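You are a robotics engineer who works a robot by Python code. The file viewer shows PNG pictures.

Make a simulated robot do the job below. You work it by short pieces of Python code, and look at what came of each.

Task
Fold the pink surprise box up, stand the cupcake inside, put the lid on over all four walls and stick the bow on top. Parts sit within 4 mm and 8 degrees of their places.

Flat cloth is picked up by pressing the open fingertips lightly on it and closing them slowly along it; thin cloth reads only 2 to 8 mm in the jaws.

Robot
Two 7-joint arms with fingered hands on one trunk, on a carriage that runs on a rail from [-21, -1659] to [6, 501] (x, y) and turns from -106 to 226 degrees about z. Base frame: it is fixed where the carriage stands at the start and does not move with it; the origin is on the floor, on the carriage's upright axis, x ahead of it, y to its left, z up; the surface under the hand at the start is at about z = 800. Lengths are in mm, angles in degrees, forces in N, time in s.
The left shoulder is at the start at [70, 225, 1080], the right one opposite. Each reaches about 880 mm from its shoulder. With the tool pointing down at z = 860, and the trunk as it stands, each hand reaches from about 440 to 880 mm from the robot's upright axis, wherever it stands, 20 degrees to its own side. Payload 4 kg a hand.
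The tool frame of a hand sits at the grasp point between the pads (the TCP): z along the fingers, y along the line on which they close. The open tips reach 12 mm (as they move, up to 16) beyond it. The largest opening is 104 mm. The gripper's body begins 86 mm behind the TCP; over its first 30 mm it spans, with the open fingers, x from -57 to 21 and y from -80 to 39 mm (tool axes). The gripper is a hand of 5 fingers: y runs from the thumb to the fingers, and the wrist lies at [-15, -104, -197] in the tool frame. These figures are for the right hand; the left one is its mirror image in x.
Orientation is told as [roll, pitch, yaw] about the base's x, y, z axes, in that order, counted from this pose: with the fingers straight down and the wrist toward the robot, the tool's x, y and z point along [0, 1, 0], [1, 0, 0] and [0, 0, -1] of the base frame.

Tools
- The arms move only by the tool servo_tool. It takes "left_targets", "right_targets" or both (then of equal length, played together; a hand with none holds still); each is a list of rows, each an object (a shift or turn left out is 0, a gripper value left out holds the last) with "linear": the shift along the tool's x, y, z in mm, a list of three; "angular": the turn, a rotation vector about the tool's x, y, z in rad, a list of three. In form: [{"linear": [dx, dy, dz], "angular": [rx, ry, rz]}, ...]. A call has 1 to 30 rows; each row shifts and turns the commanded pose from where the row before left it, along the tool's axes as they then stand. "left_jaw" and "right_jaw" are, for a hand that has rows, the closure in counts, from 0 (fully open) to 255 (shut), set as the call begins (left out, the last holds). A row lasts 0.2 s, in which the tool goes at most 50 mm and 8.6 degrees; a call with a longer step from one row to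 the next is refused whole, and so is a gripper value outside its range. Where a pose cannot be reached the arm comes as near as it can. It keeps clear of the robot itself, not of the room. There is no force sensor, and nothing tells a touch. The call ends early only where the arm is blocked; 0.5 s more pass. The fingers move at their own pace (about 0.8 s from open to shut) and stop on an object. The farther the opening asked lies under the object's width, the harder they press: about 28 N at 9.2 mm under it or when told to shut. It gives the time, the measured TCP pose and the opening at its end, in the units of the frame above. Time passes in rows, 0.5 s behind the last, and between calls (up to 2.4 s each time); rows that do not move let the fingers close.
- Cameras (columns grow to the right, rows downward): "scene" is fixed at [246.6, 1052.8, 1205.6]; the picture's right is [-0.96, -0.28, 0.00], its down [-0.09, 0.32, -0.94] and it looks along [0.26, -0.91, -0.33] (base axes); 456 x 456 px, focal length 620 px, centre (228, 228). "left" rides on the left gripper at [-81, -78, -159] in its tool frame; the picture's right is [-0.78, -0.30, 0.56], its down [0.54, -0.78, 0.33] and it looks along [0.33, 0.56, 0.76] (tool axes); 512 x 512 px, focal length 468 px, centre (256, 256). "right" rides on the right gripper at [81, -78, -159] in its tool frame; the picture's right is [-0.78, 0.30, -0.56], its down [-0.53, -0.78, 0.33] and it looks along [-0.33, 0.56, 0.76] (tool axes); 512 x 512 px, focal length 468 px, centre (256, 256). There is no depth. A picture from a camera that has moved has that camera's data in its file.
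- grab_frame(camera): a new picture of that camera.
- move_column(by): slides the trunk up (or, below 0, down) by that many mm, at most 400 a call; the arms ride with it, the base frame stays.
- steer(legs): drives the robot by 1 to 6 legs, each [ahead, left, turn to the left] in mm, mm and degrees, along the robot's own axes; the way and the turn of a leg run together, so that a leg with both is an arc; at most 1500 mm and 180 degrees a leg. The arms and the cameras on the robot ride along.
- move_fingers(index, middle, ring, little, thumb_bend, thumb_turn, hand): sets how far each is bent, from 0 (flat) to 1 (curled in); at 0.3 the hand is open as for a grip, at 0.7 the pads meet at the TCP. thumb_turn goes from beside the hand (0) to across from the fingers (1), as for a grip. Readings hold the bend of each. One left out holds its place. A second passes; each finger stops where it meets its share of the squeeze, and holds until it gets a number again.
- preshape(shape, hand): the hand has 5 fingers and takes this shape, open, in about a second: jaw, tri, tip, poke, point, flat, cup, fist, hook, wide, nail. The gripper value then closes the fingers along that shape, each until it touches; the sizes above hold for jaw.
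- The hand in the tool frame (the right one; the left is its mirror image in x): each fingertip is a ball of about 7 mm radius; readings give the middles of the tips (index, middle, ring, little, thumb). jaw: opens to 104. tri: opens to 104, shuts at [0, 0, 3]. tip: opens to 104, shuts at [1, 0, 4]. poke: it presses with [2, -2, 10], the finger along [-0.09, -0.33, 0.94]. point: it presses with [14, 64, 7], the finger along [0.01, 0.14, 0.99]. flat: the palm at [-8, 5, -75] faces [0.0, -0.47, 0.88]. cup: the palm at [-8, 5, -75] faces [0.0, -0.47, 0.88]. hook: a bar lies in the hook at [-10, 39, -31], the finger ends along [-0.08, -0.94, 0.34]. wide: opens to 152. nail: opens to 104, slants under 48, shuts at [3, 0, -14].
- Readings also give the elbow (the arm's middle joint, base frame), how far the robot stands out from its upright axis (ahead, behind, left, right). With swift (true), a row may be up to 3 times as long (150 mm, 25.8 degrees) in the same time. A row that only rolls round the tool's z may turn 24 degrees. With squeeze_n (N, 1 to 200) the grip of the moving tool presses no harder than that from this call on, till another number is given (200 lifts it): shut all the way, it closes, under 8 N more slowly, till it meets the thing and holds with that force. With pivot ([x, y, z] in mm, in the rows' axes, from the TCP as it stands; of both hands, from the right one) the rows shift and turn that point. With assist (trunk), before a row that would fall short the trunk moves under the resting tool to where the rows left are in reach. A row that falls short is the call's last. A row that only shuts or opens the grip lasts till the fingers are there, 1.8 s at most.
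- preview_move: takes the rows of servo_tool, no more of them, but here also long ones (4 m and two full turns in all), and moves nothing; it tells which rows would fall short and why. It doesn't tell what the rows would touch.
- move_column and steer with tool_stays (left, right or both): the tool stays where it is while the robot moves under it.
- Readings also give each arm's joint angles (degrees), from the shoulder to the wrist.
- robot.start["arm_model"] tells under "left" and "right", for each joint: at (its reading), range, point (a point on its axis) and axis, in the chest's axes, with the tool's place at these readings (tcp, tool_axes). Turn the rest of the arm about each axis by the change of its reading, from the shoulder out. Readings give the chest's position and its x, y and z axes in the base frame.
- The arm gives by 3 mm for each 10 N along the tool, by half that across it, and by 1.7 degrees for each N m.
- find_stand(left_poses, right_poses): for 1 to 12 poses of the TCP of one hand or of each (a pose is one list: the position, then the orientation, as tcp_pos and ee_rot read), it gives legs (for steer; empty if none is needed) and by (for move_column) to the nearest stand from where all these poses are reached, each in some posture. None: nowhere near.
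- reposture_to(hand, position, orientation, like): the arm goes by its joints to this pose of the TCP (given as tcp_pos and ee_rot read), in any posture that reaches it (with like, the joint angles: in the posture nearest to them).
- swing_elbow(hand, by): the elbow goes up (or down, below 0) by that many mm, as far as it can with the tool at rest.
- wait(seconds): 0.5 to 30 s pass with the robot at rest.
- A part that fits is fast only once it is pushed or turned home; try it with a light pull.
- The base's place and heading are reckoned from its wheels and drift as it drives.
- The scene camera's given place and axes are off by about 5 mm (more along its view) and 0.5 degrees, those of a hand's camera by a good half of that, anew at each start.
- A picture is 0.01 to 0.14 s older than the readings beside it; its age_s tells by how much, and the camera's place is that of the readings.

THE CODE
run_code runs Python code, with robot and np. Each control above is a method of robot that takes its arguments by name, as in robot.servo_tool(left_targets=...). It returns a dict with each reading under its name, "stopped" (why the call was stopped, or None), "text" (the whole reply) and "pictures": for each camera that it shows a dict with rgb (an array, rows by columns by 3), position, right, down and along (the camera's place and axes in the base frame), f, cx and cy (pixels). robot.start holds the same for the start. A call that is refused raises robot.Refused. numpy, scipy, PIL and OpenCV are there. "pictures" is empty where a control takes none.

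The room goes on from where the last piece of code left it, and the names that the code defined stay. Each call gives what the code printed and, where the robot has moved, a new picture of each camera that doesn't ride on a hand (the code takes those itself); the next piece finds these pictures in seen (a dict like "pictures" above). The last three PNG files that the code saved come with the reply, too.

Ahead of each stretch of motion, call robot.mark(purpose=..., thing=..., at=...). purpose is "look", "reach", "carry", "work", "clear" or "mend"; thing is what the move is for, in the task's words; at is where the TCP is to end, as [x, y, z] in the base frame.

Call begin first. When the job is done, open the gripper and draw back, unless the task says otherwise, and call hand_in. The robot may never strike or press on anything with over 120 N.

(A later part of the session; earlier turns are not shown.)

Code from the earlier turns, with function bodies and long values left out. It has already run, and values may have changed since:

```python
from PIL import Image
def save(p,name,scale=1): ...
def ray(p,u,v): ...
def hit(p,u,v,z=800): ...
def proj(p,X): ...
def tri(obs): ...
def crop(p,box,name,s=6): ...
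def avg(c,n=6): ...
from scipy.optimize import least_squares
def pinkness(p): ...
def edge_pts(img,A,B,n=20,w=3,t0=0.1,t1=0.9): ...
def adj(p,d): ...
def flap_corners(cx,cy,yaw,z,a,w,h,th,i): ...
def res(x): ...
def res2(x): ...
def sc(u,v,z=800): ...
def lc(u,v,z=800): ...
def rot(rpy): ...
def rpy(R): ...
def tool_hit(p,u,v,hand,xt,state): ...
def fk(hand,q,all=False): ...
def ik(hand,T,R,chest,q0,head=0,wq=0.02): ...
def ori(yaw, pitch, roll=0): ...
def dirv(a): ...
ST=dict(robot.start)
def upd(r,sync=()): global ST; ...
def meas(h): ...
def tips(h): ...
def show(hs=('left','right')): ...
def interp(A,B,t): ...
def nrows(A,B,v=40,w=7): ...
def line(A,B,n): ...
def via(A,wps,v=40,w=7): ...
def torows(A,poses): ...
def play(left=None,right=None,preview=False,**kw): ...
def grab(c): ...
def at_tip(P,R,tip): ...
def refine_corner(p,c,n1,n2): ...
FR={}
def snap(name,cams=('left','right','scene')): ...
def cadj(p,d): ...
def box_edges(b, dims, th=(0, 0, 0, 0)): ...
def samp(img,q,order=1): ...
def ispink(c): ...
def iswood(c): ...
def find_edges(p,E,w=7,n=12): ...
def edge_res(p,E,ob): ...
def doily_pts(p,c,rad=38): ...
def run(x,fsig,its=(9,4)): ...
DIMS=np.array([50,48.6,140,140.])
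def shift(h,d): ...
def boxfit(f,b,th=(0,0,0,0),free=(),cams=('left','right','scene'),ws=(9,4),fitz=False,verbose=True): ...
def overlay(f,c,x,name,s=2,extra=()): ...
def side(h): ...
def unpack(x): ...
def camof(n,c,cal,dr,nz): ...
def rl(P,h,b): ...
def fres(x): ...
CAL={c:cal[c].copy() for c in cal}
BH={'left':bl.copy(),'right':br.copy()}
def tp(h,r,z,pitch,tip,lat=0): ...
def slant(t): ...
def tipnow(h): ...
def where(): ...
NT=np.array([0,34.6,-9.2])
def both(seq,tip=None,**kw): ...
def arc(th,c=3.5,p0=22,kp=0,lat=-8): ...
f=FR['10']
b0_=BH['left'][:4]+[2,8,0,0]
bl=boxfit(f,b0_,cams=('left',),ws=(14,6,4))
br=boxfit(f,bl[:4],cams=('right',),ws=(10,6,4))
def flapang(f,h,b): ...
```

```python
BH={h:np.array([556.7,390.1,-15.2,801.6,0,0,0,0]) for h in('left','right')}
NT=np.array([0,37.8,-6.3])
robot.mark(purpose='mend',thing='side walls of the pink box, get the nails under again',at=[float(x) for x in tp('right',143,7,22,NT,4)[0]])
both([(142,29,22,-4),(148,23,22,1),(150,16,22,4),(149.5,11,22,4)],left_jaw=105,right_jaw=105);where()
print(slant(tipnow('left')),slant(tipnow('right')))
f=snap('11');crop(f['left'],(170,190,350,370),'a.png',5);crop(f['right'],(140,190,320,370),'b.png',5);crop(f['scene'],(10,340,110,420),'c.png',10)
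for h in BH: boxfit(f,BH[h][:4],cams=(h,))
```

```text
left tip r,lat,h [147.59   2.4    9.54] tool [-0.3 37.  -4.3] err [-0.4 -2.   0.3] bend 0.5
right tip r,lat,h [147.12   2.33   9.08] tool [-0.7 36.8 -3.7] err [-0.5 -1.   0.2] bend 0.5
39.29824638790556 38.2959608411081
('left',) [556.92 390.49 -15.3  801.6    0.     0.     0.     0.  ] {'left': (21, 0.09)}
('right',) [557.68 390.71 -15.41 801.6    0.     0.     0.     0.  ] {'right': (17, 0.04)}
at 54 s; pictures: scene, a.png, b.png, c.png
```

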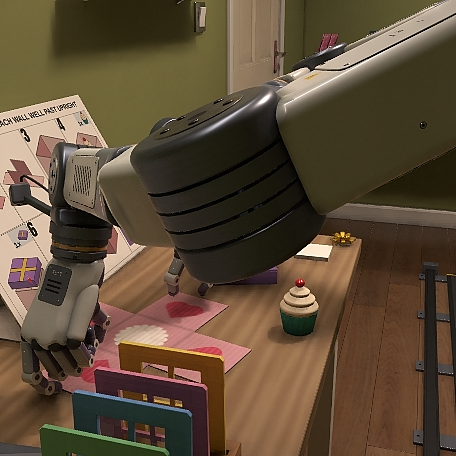

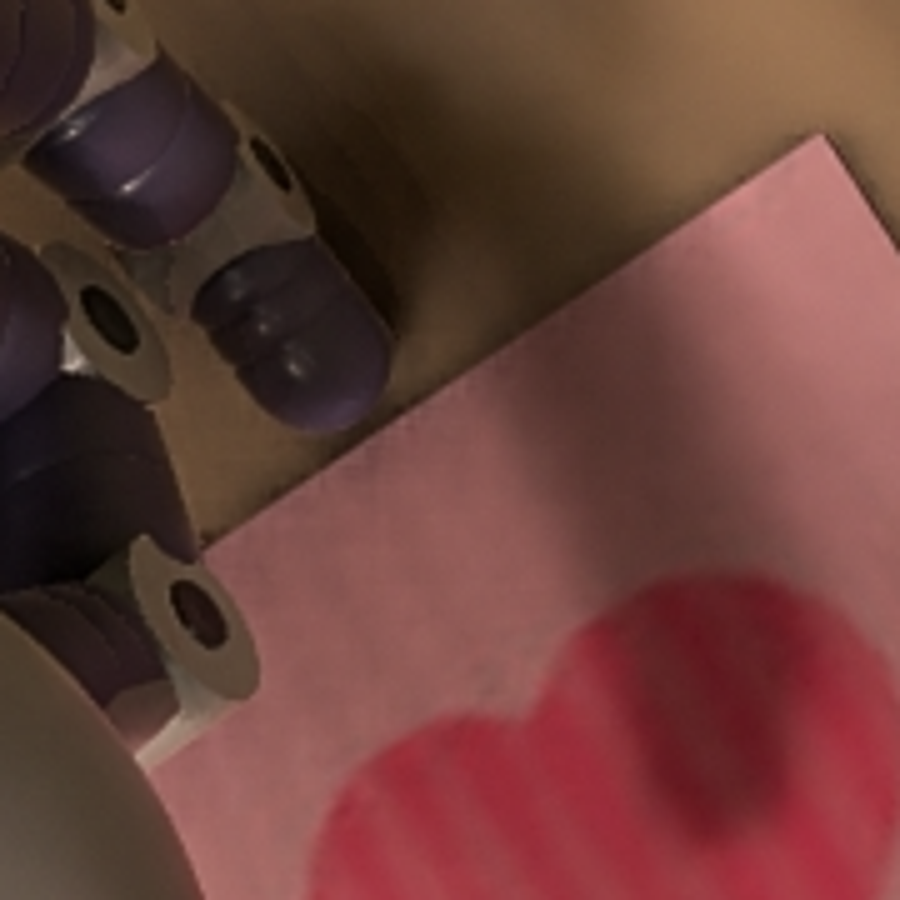

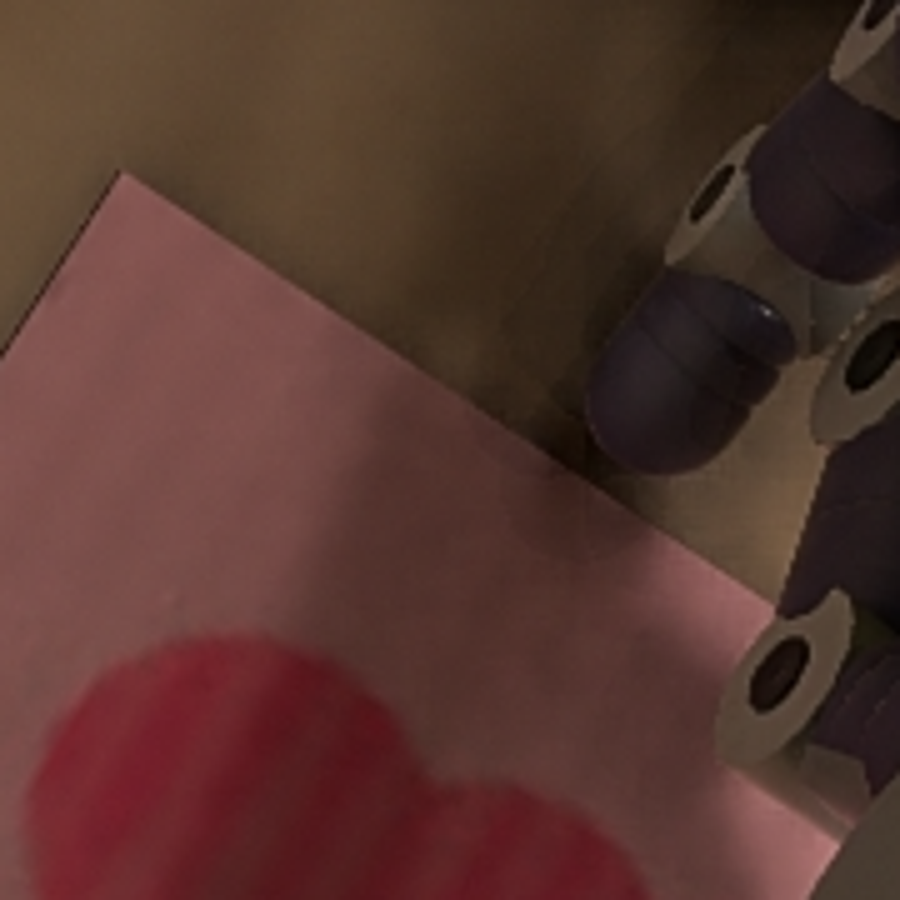

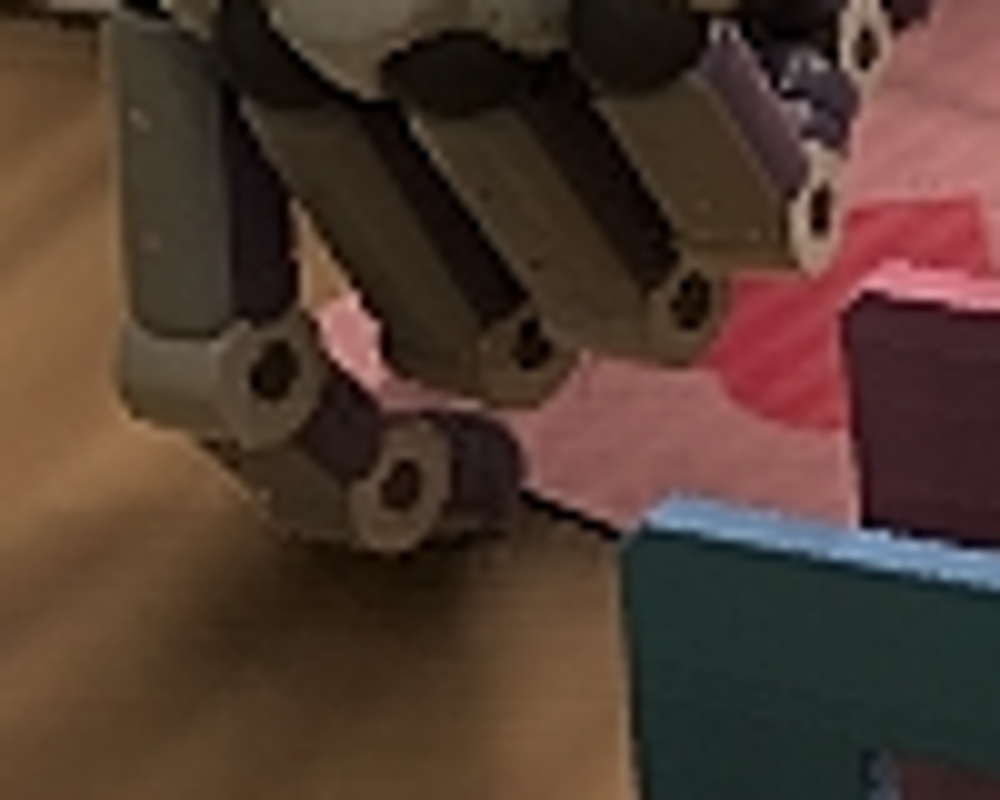

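```python
NT=np.array([0,36.9,-4.0])
def look(name):
    f=snap(name)
    ims=[Image.fromarray(np.asarray(f['left']['rgb']).astype(np.uint8)).crop((180,190,360,330)).resize((720,560),Image.BICUBIC),Image.fromarray(np.asarray(f['right']['rgb']).astype(np.uint8)).crop((130,200,310,340)).resize((720,560),Image.BICUBIC),Image.fromarray(np.asarray(f['scene']['rgb']).astype(np.uint8)).crop((10,270,260,410)).resize((1440,806),Image.BICUBIC)]
    im=Image.new('RGB',(1440,1366));im.paste(ims[0],(0,0));im.paste(ims[1],(720,0));im.paste(ims[2],(0,560));im.save('a.png')
    return f
both([(147.4,7.5,22,4),(147,6.8,22,4)]);where()
both([(145.5,6.8,22,4),(144,6.8,22,4),(142.5,6.8,22,4)]);where()
f=look('12')
for h in BH: flapang(FR['11'],h,BH[h]);flapang(f,h,BH[h])
```

```text
left tip r,lat,h [147.25   3.73   7.9 ] tool [-0.3 37.  -4.3] err [ 0.1 -0.7  1. ] bend 0.5
right tip r,lat,h [146.58   2.39   7.98] tool [-0.7 36.8 -3.7] err [-0.2 -1.   1.5] bend 0.5
left tip r,lat,h [143.5    0.73   8.84] tool [ 1.  37.8 -3.6] err [ 0.3 -2.3  2.7] bend 0.49
right tip r,lat,h [141.76   3.42   7.58] tool [-0.7 36.8 -3.7] err [-0.5  0.   1.1] bend 0.5
left [556.95 390.41 -15.28   0.26] [ 0  0  4 40 20  0  0  0  0  0  0  0] [0.02 0.02 0.01 0.06]
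left [557.76 390.92 -15.48   0.23] [ 0  0  6 40 17  0  0  0  0  0  0  0] [0.02 0.02 0.01 0.05]
right [557.7  390.9  -15.34   0.7 ] [ 0  0  0  0  0  0  0  0  0  0 17 40] [0.02 0.06 0.03 0.22]
right [557.93 390.04 -15.37   0.43] [ 1  0  0  0  0  0  0  0  0  0 14 40] [0.03 0.02 0.02 0.08]
at 58 s; pictures: scene, a.png
```

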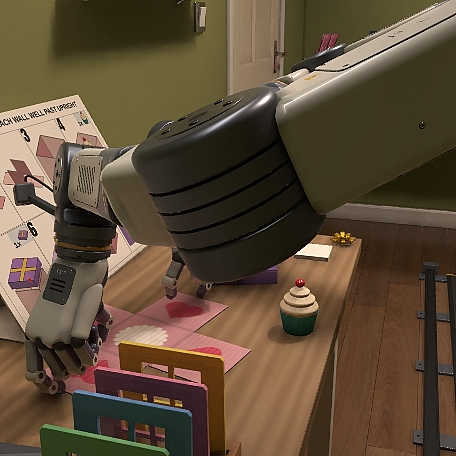

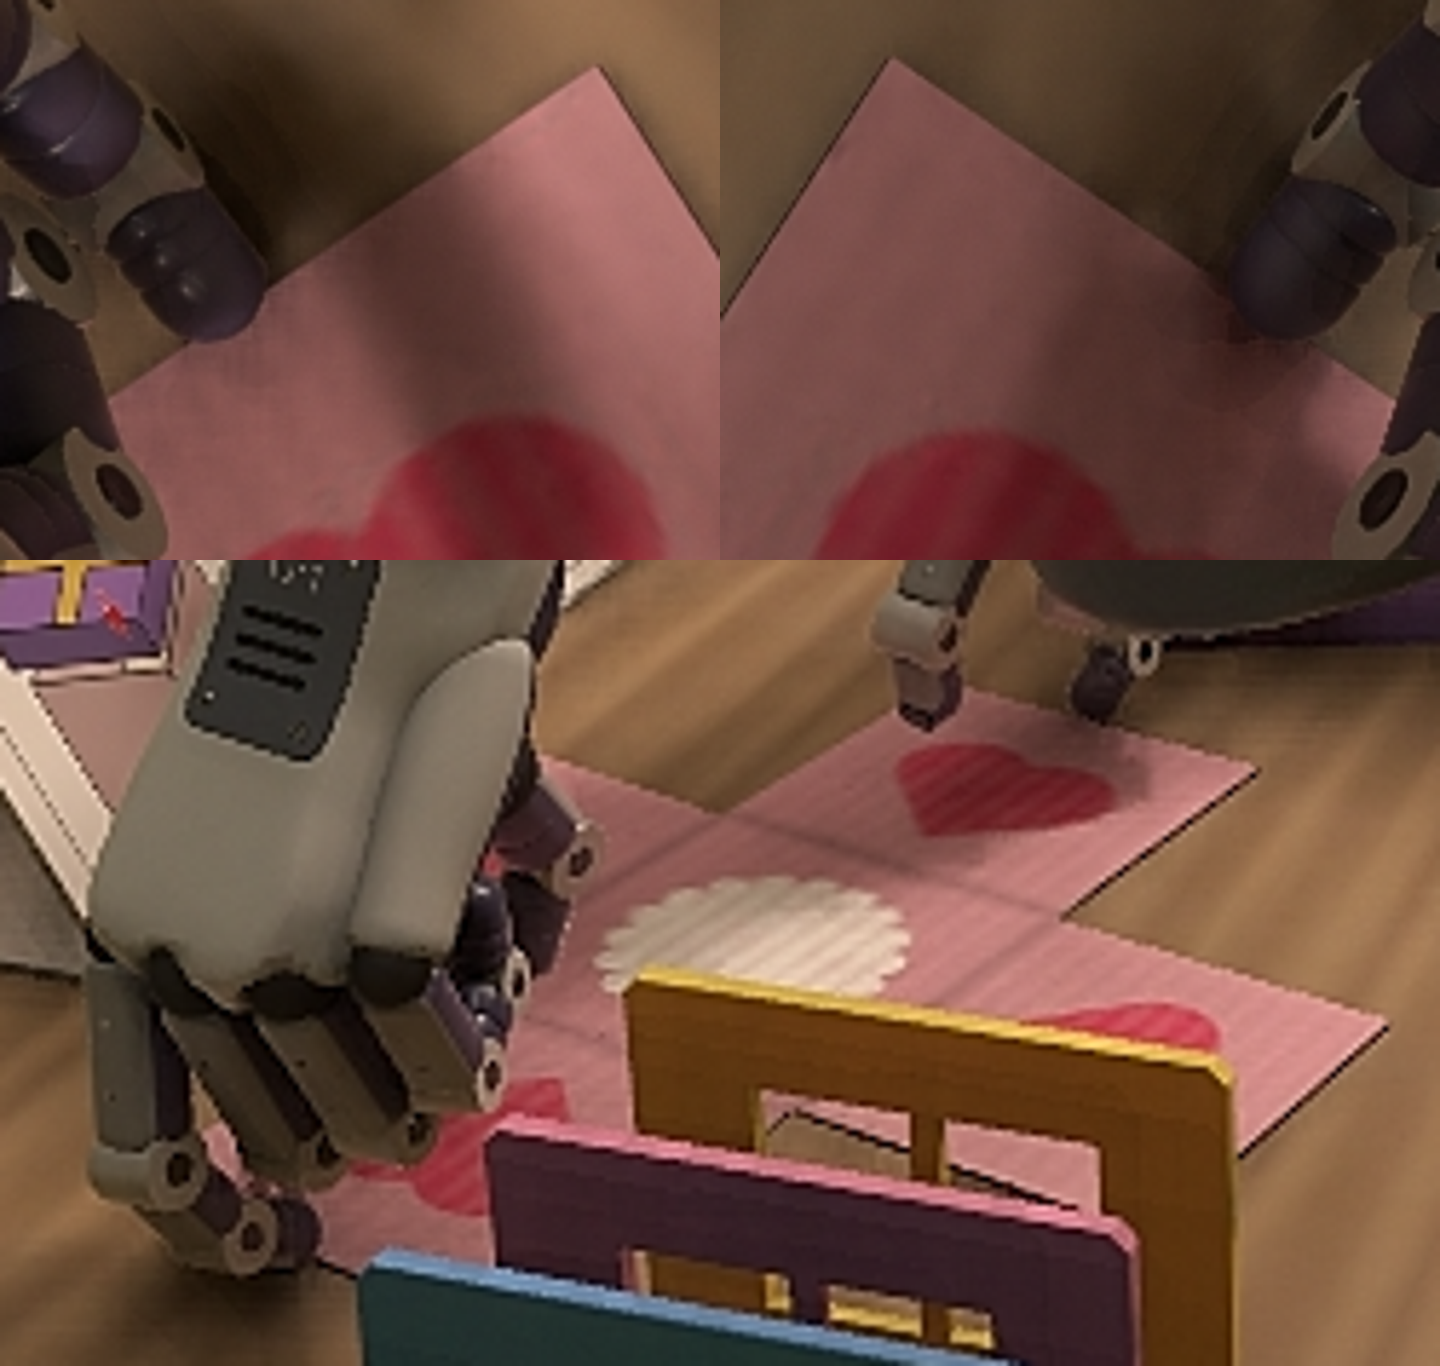

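```python
def scene_edges(f,b):
    p=cadj(f['scene'],CAL['scene']);E=box_edges(b[:4],DIMS);out=[]
    ob=find_edges(p,E,w=4,n=40);r=edge_res(p,E,ob);k=np.array([o[0] for o in ob])
    return {int(i):(int((k==i).sum()),round(float(np.median(r[k==i])),2)) for i in np.unique(k)}
both([(141.2,6.8,22,4)]);where()
f=look('13')
for n in('10','11','12','13'): print(n,scene_edges(FR[n],BH['left']))
```

```text
left tip r,lat,h [143.18   3.2    8.71] tool [-0.4 37.5 -4.7] err [ 1.2 -1.3  1.5] bend 0.49
right tip r,lat,h [144.29   2.89   8.99] tool [-0.3 38.9 -4.2] err [ 1.1 -0.9  2.7] bend 0.49
10 {0: (5, -0.3), 3: (8, 0.33), 4: (27, -0.22), 5: (2, 1.35), 7: (21, -0.56), 8: (40, 0.15), 9: (36, -0.27), 10: (33, -0.04), 11: (40, -0.0)}
11 {0: (29, 0.2), 3: (2, 0.31), 4: (11, -0.2), 5: (2, 1.34), 7: (21, -0.56), 8: (40, 0.06), 9: (36, -0.27), 10: (28, -0.06), 11: (40, 0.04)}
12 {0: (25, -0.2), 3: (2, 0.06), 4: (8, 0.83), 5: (2, 1.34), 7: (21, -0.52), 8: (39, -0.33), 9: (37, -0.13), 10: (30, -0.35), 11: (34, -0.13)}
13 {0: (25, -0.18), 3: (1, -0.36), 4: (7, 0.24), 5: (3, 1.55), 7: (21, -0.53), 8: (40, 0.2), 9: (36, -0.38), 10: (29, -0.07), 11: (34, 0.06)}
at 62 s; pictures: scene, a.png
```

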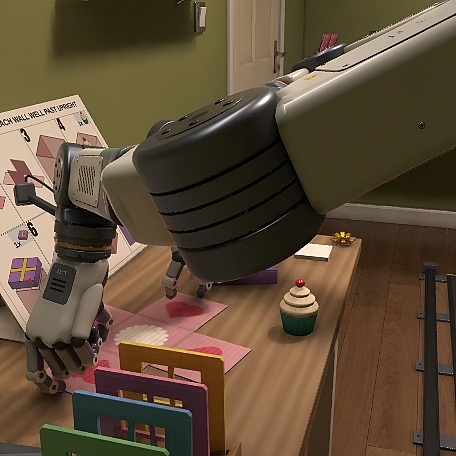

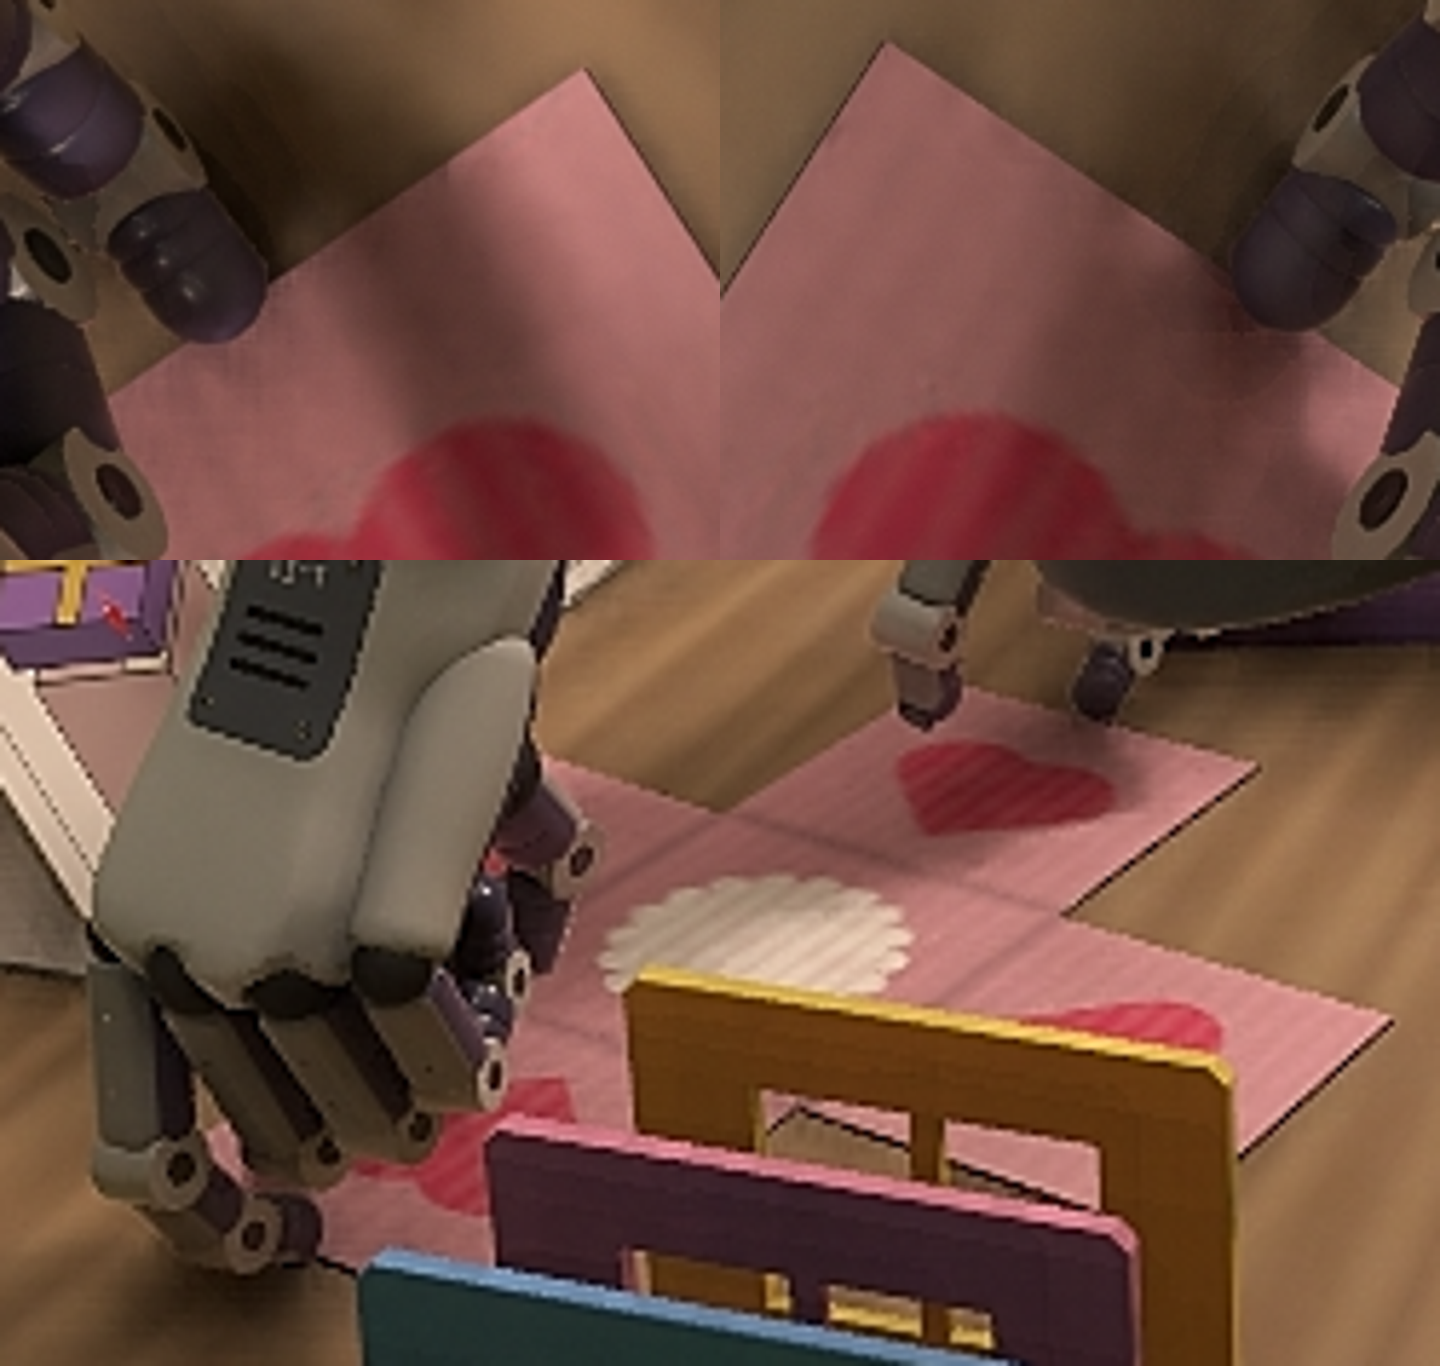

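```python
both([(141.2,9.5,22,4),(141.2,12.5,22,4)]);where()
f=look('14')
print(scene_edges(f,BH['left']))
```

```text
left tip r,lat,h [140.61   4.2   10.84] tool [-0.1 37.  -3. ] err [-0.2  0.  -0.5] bend 0.5
right tip r,lat,h [139.16   5.28  14.86] tool [ 0.4 35.9 -4.6] err [-1.3  0.9  1.5] bend 0.51
{0: (15, -0.63), 3: (2, 0.64), 4: (7, 0.87), 5: (2, 1.35), 7: (20, -0.37), 8: (39, -0.89), 9: (37, 0.06), 10: (29, -0.61), 11: (38, -0.2)}
at 65 s; pictures: scene, a.png
```

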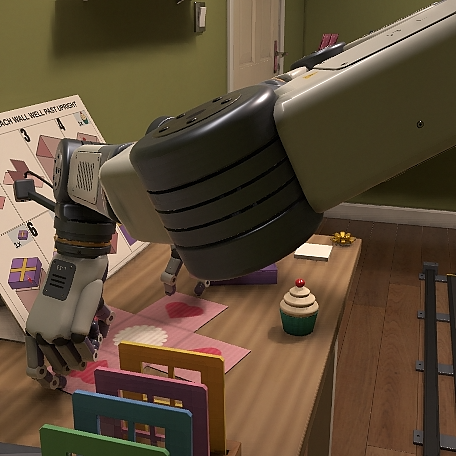

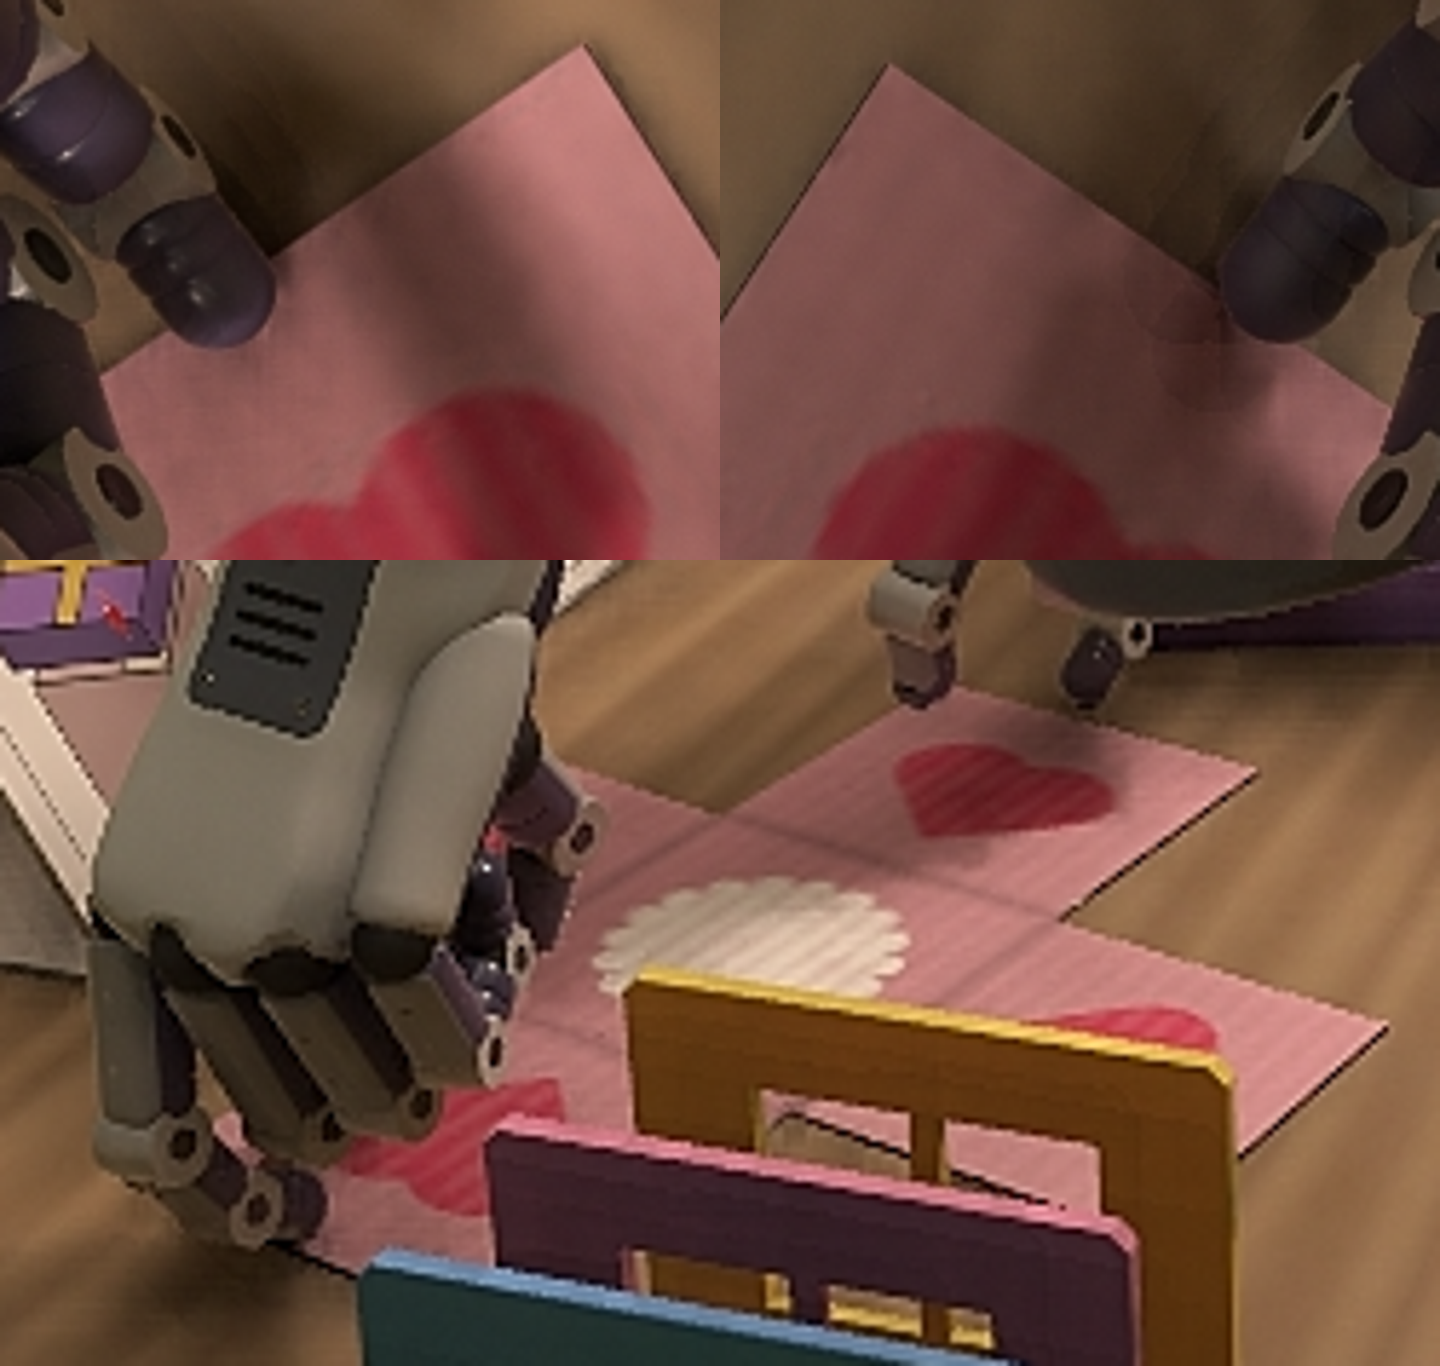

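```python
f=FR['14']
for h in BH: BH[h]=boxfit(f,BH[h][:4]+[0,1,0,0],cams=(h,))
NT=np.array([0,44,0.])
robot.mark(purpose='mend',thing='side walls of the pink box, set the nails steeper',at=[float(x) for x in tp('right',146,13,22,NT,2)[0]])
both([(143,16,22,3),(146,14.5,22,2),(146.5,13,22,2)],left_jaw=72,right_jaw=72);where()
print(slant(tipnow('left')),slant(tipnow('right')),ST['left_finger_gap'],ST['right_finger_gap'])
f=look('15')
for h in BH: boxfit(f,BH[h][:4],cams=(h,))
```

```text
('left',) [557.66 391.7  -15.52 801.6    0.     0.     0.     0.  ] {'left': (18, 0.12)}
('right',) [557.9  392.06 -15.58 801.6    0.     0.     0.     0.  ] {'right': (18, 0.32)}
left tip r,lat,h [145.87   2.43   8.41] tool [ 0.1 45.1  4.3] err [0.1 0.3 0. ] bend 0.41
right tip r,lat,h [144.07   0.45  10.37] tool [ 0.2 44.4  3.8] err [-1.3 -1.9  1.1] bend 0.41
6.994727845275886 10.138524402608564 74.4 77.7
('left',) [557.66 391.78 -15.6  801.6    0.     0.     0.     0.  ] {'left': (26, 0.33)}
('right',) [558.02 391.48 -15.78 801.6    0.     0.     0.     0.  ] {'right': (18, 0.05)}
at 67 s; pictures: scene, a.png
```

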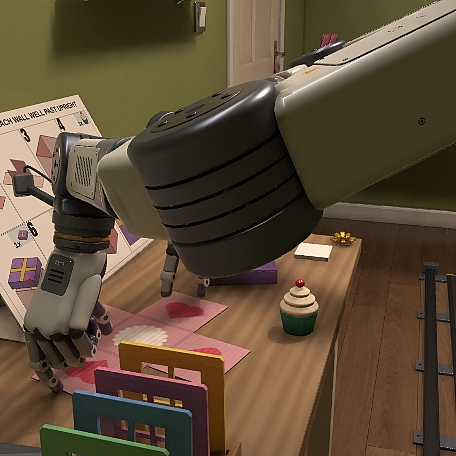

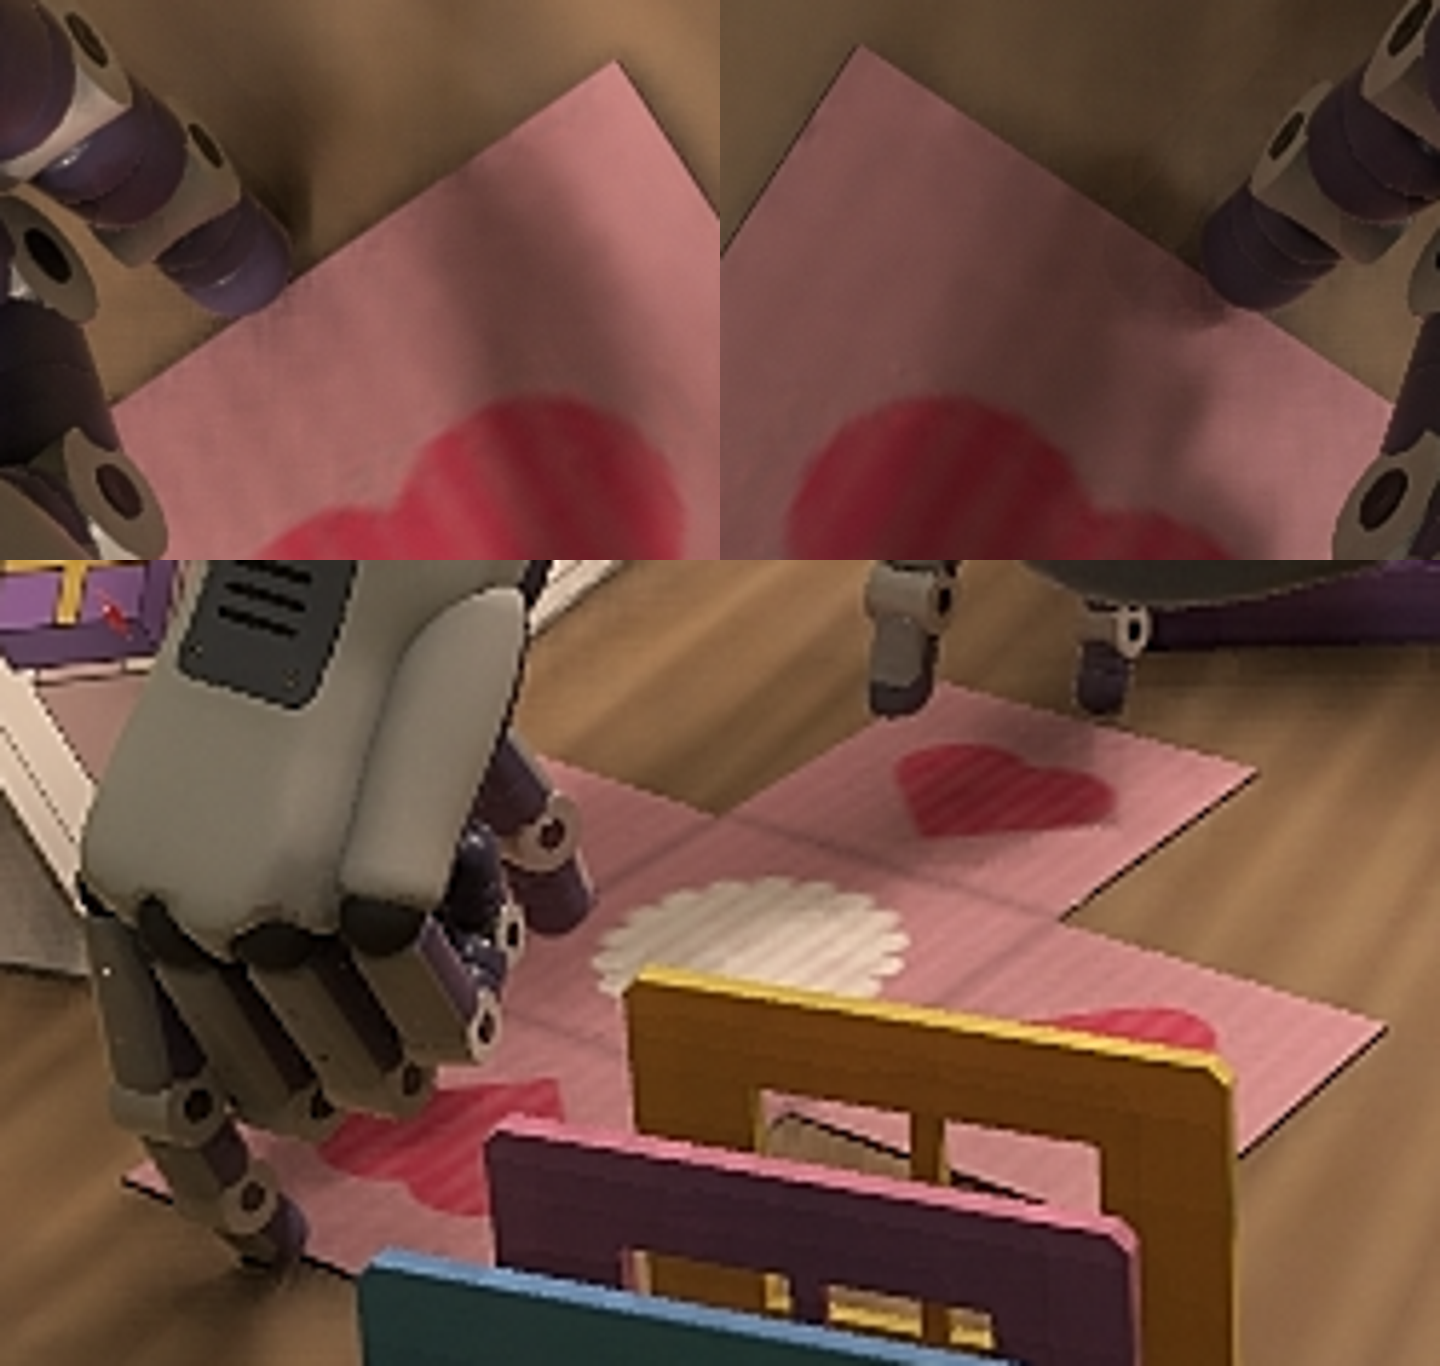

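```python
def jt(n,uv,xt):
    f=FR[n];return tool_hit(cadj(f['scene'],CAL['scene']),uv[0],uv[1],'left',xt,f['st'])
def fromcrop(u,v): return (10+u/5.76,270+(v-560)/5.76)
for n,pip,dip in(('15',fromcrop(197,1104),fromcrop(251,1196)),('13',fromcrop(181,1168),fromcrop(253,1236)),('11',(10+27.1,340+37.1),(10+40,340+48.2)),('8',(323/7,280+694/7),(422/7,280+762/7))):
    t=np.array(FR[n]['st']['left_fingertips'][0])
    for xt in (4,6):
        a=jt(n,pip,xt-2);b=jt(n,dip,xt)
        print(n,xt,a,b,t,'mid',np.degrees(np.arctan2(a[1]-b[1],b[2]-a[2])).round(0),np.linalg.norm((a-b)[1:]).round(1),'dist',np.degrees(np.arctan2(b[1]-t[1],t[2]-b[2])).round(0),np.linalg.norm((t-b)[1:]).round(1))
crop(FR['15']['scene'],(25,355,75,405),'b.png',18)
```

```text
15 4 [  2.    44.12 -35.45] [ 4.   45.32 -9.61] [ 0.1 45.1  4.3] mid -3.0 25.9 dist 1.0 13.9
15 6 [  4.    45.04 -37.48] [  6.    46.24 -11.75] [ 0.1 45.1  4.3] mid -3.0 25.8 dist 4.0 16.1
13 4 [  2.    50.6  -38.68] [  4.    46.35 -13.3 ] [-0.4 37.5 -4.7] mid 10.0 25.7 dist 46.0 12.3
13 6 [  4.    51.52 -40.74] [  6.    47.29 -15.48] [-0.4 37.5 -4.7] mid 10.0 25.6 dist 42.0 14.6
11 4 [  2.    51.4  -40.03] [  4.    46.66 -15.25] [-0.3 37.  -4.3] mid 11.0 25.2 dist 41.0 14.6
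11 6 [  4.    52.28 -42.08] [  6.    47.56 -17.41] [-0.3 37.  -4.3] mid 11.0 25.1 dist 39.0 16.8
8 4 [  2.    51.63 -39.81] [  4.    44.73 -14.68] [-0.4 34.8 -9.5] mid 15.0 26.1 dist 62.0 11.2
8 6 [  4.    52.55 -41.92] [  6.    45.69 -16.91] [-0.4 34.8 -9.5] mid 15.0 25.9 dist 56.0 13.2
at 67 s; pictures: b.png
```

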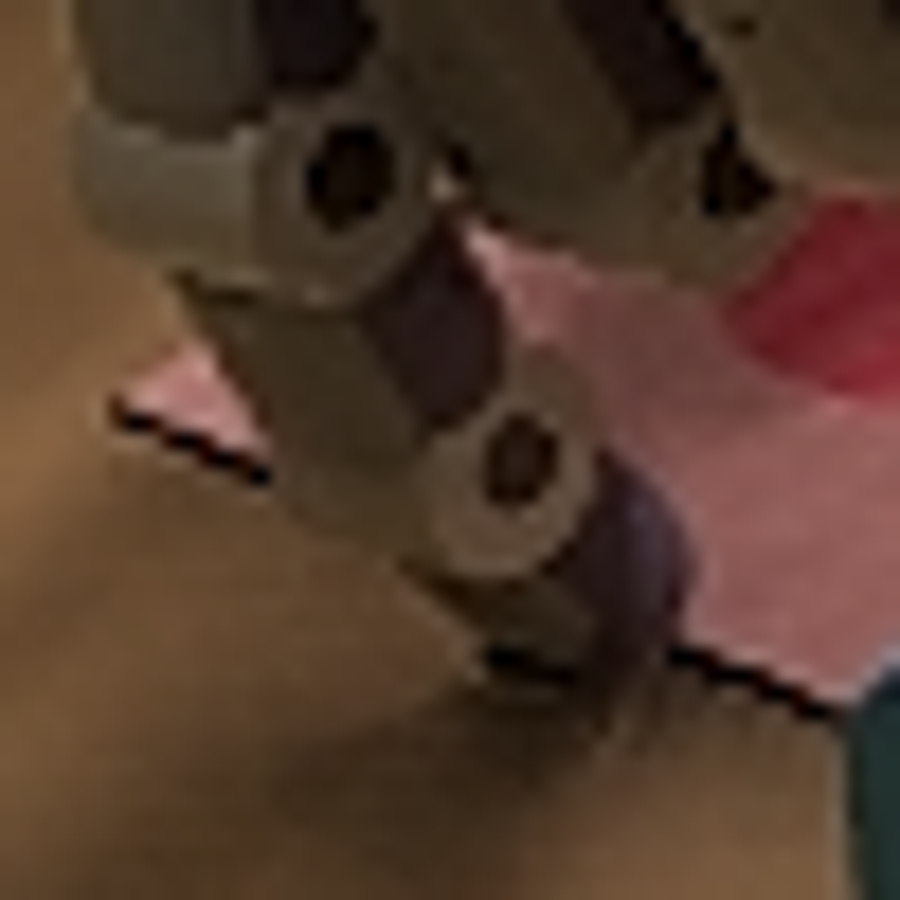

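```python
NT=np.array([0,44.8,4.0])
both([(145,10.5,27,2),(145,11,33,2),(145,10.5,39,2),(144.5,8.5,39,2),(144.5,7.3,39,2)]);where()
both([(143,7.3,39,2),(141.5,7.3,39,2),(140.5,7.3,39,2)]);where()
f=look('16');print(scene_edges(FR['15'],BH['left']),scene_edges(f,BH['left']),sep='\n')
```

```text
left tip r,lat,h [144.64   1.3    8.55] tool [-0.3 44.2  3.9] err [ 0.5 -1.1  0.8] bend 0.41
right tip r,lat,h [143.34   1.03   8.85] tool [ 0.2 44.4  3.8] err [-0.9 -1.   1.2] bend 0.41
left tip r,lat,h [141.53   1.34   9.28] tool [-0.3 44.2  3.9] err [ 1.2 -1.1  1.3] bend 0.41
right tip r,lat,h [141.48   1.31   8.32] tool [ 0.2 44.4  3.8] err [ 1.1 -0.8  0.5] bend 0.41
{0: (20, -0.05), 4: (8, -0.11), 5: (3, 1.89), 6: (2, 4.07), 7: (20, -0.13), 8: (39, -0.02), 9: (36, 0.06), 10: (30, -0.05), 11: (33, -0.25)}
{0: (29, 0.09), 4: (7, 0.53), 5: (3, 1.9), 6: (2, 4.08), 7: (20, -0.13), 8: (39, -0.11), 9: (37, 0.14), 10: (14, -0.24), 11: (40, -0.35)}
at 72 s; pictures: scene, a.png
```

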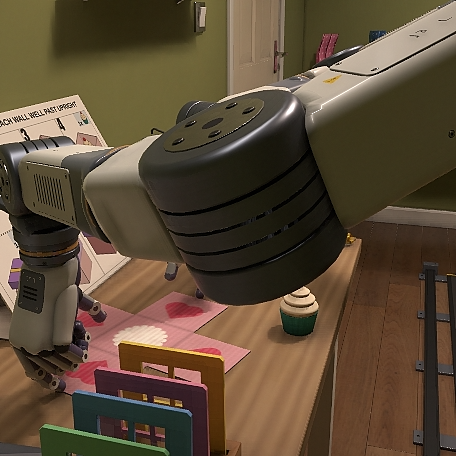

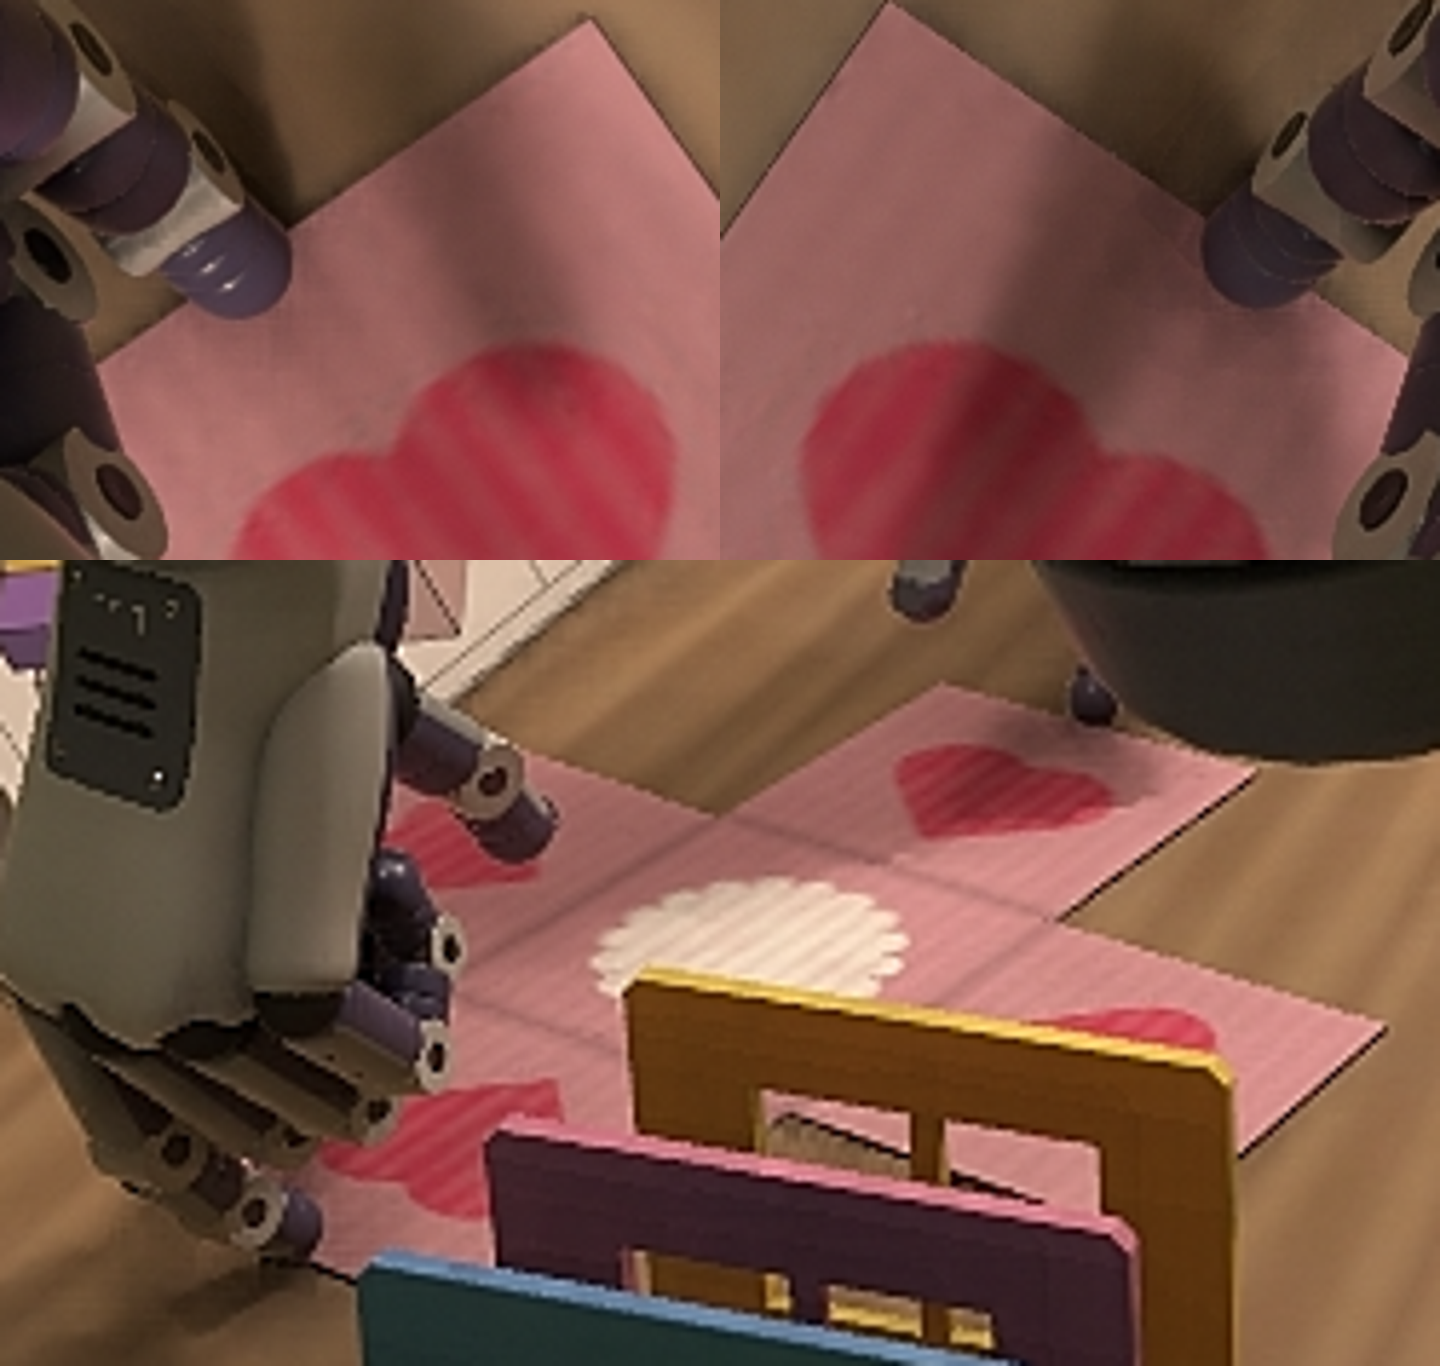

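```python
both([(139.5,7.3,39,2),(138.5,7.3,39,2)]);where()
f=look('17');print(scene_edges(f,BH['left']))
```

```text
left tip r,lat,h [138.05   0.82  10.08] tool [-0.3 44.2  3.9] err [-0.3 -1.7  2.1] bend 0.41
right tip r,lat,h [138.09   0.74   8.7 ] tool [ 0.2 44.4  3.8] err [-0.2 -1.3  1. ] bend 0.41
{0: (25, -0.63), 4: (6, 2.16), 5: (3, 1.89), 6: (2, 4.12), 7: (19, 0.14), 8: (39, -1.73), 9: (36, 0.78), 10: (13, -0.92), 11: (40, -0.92)}
at 76 s; pictures: scene, a.png
```

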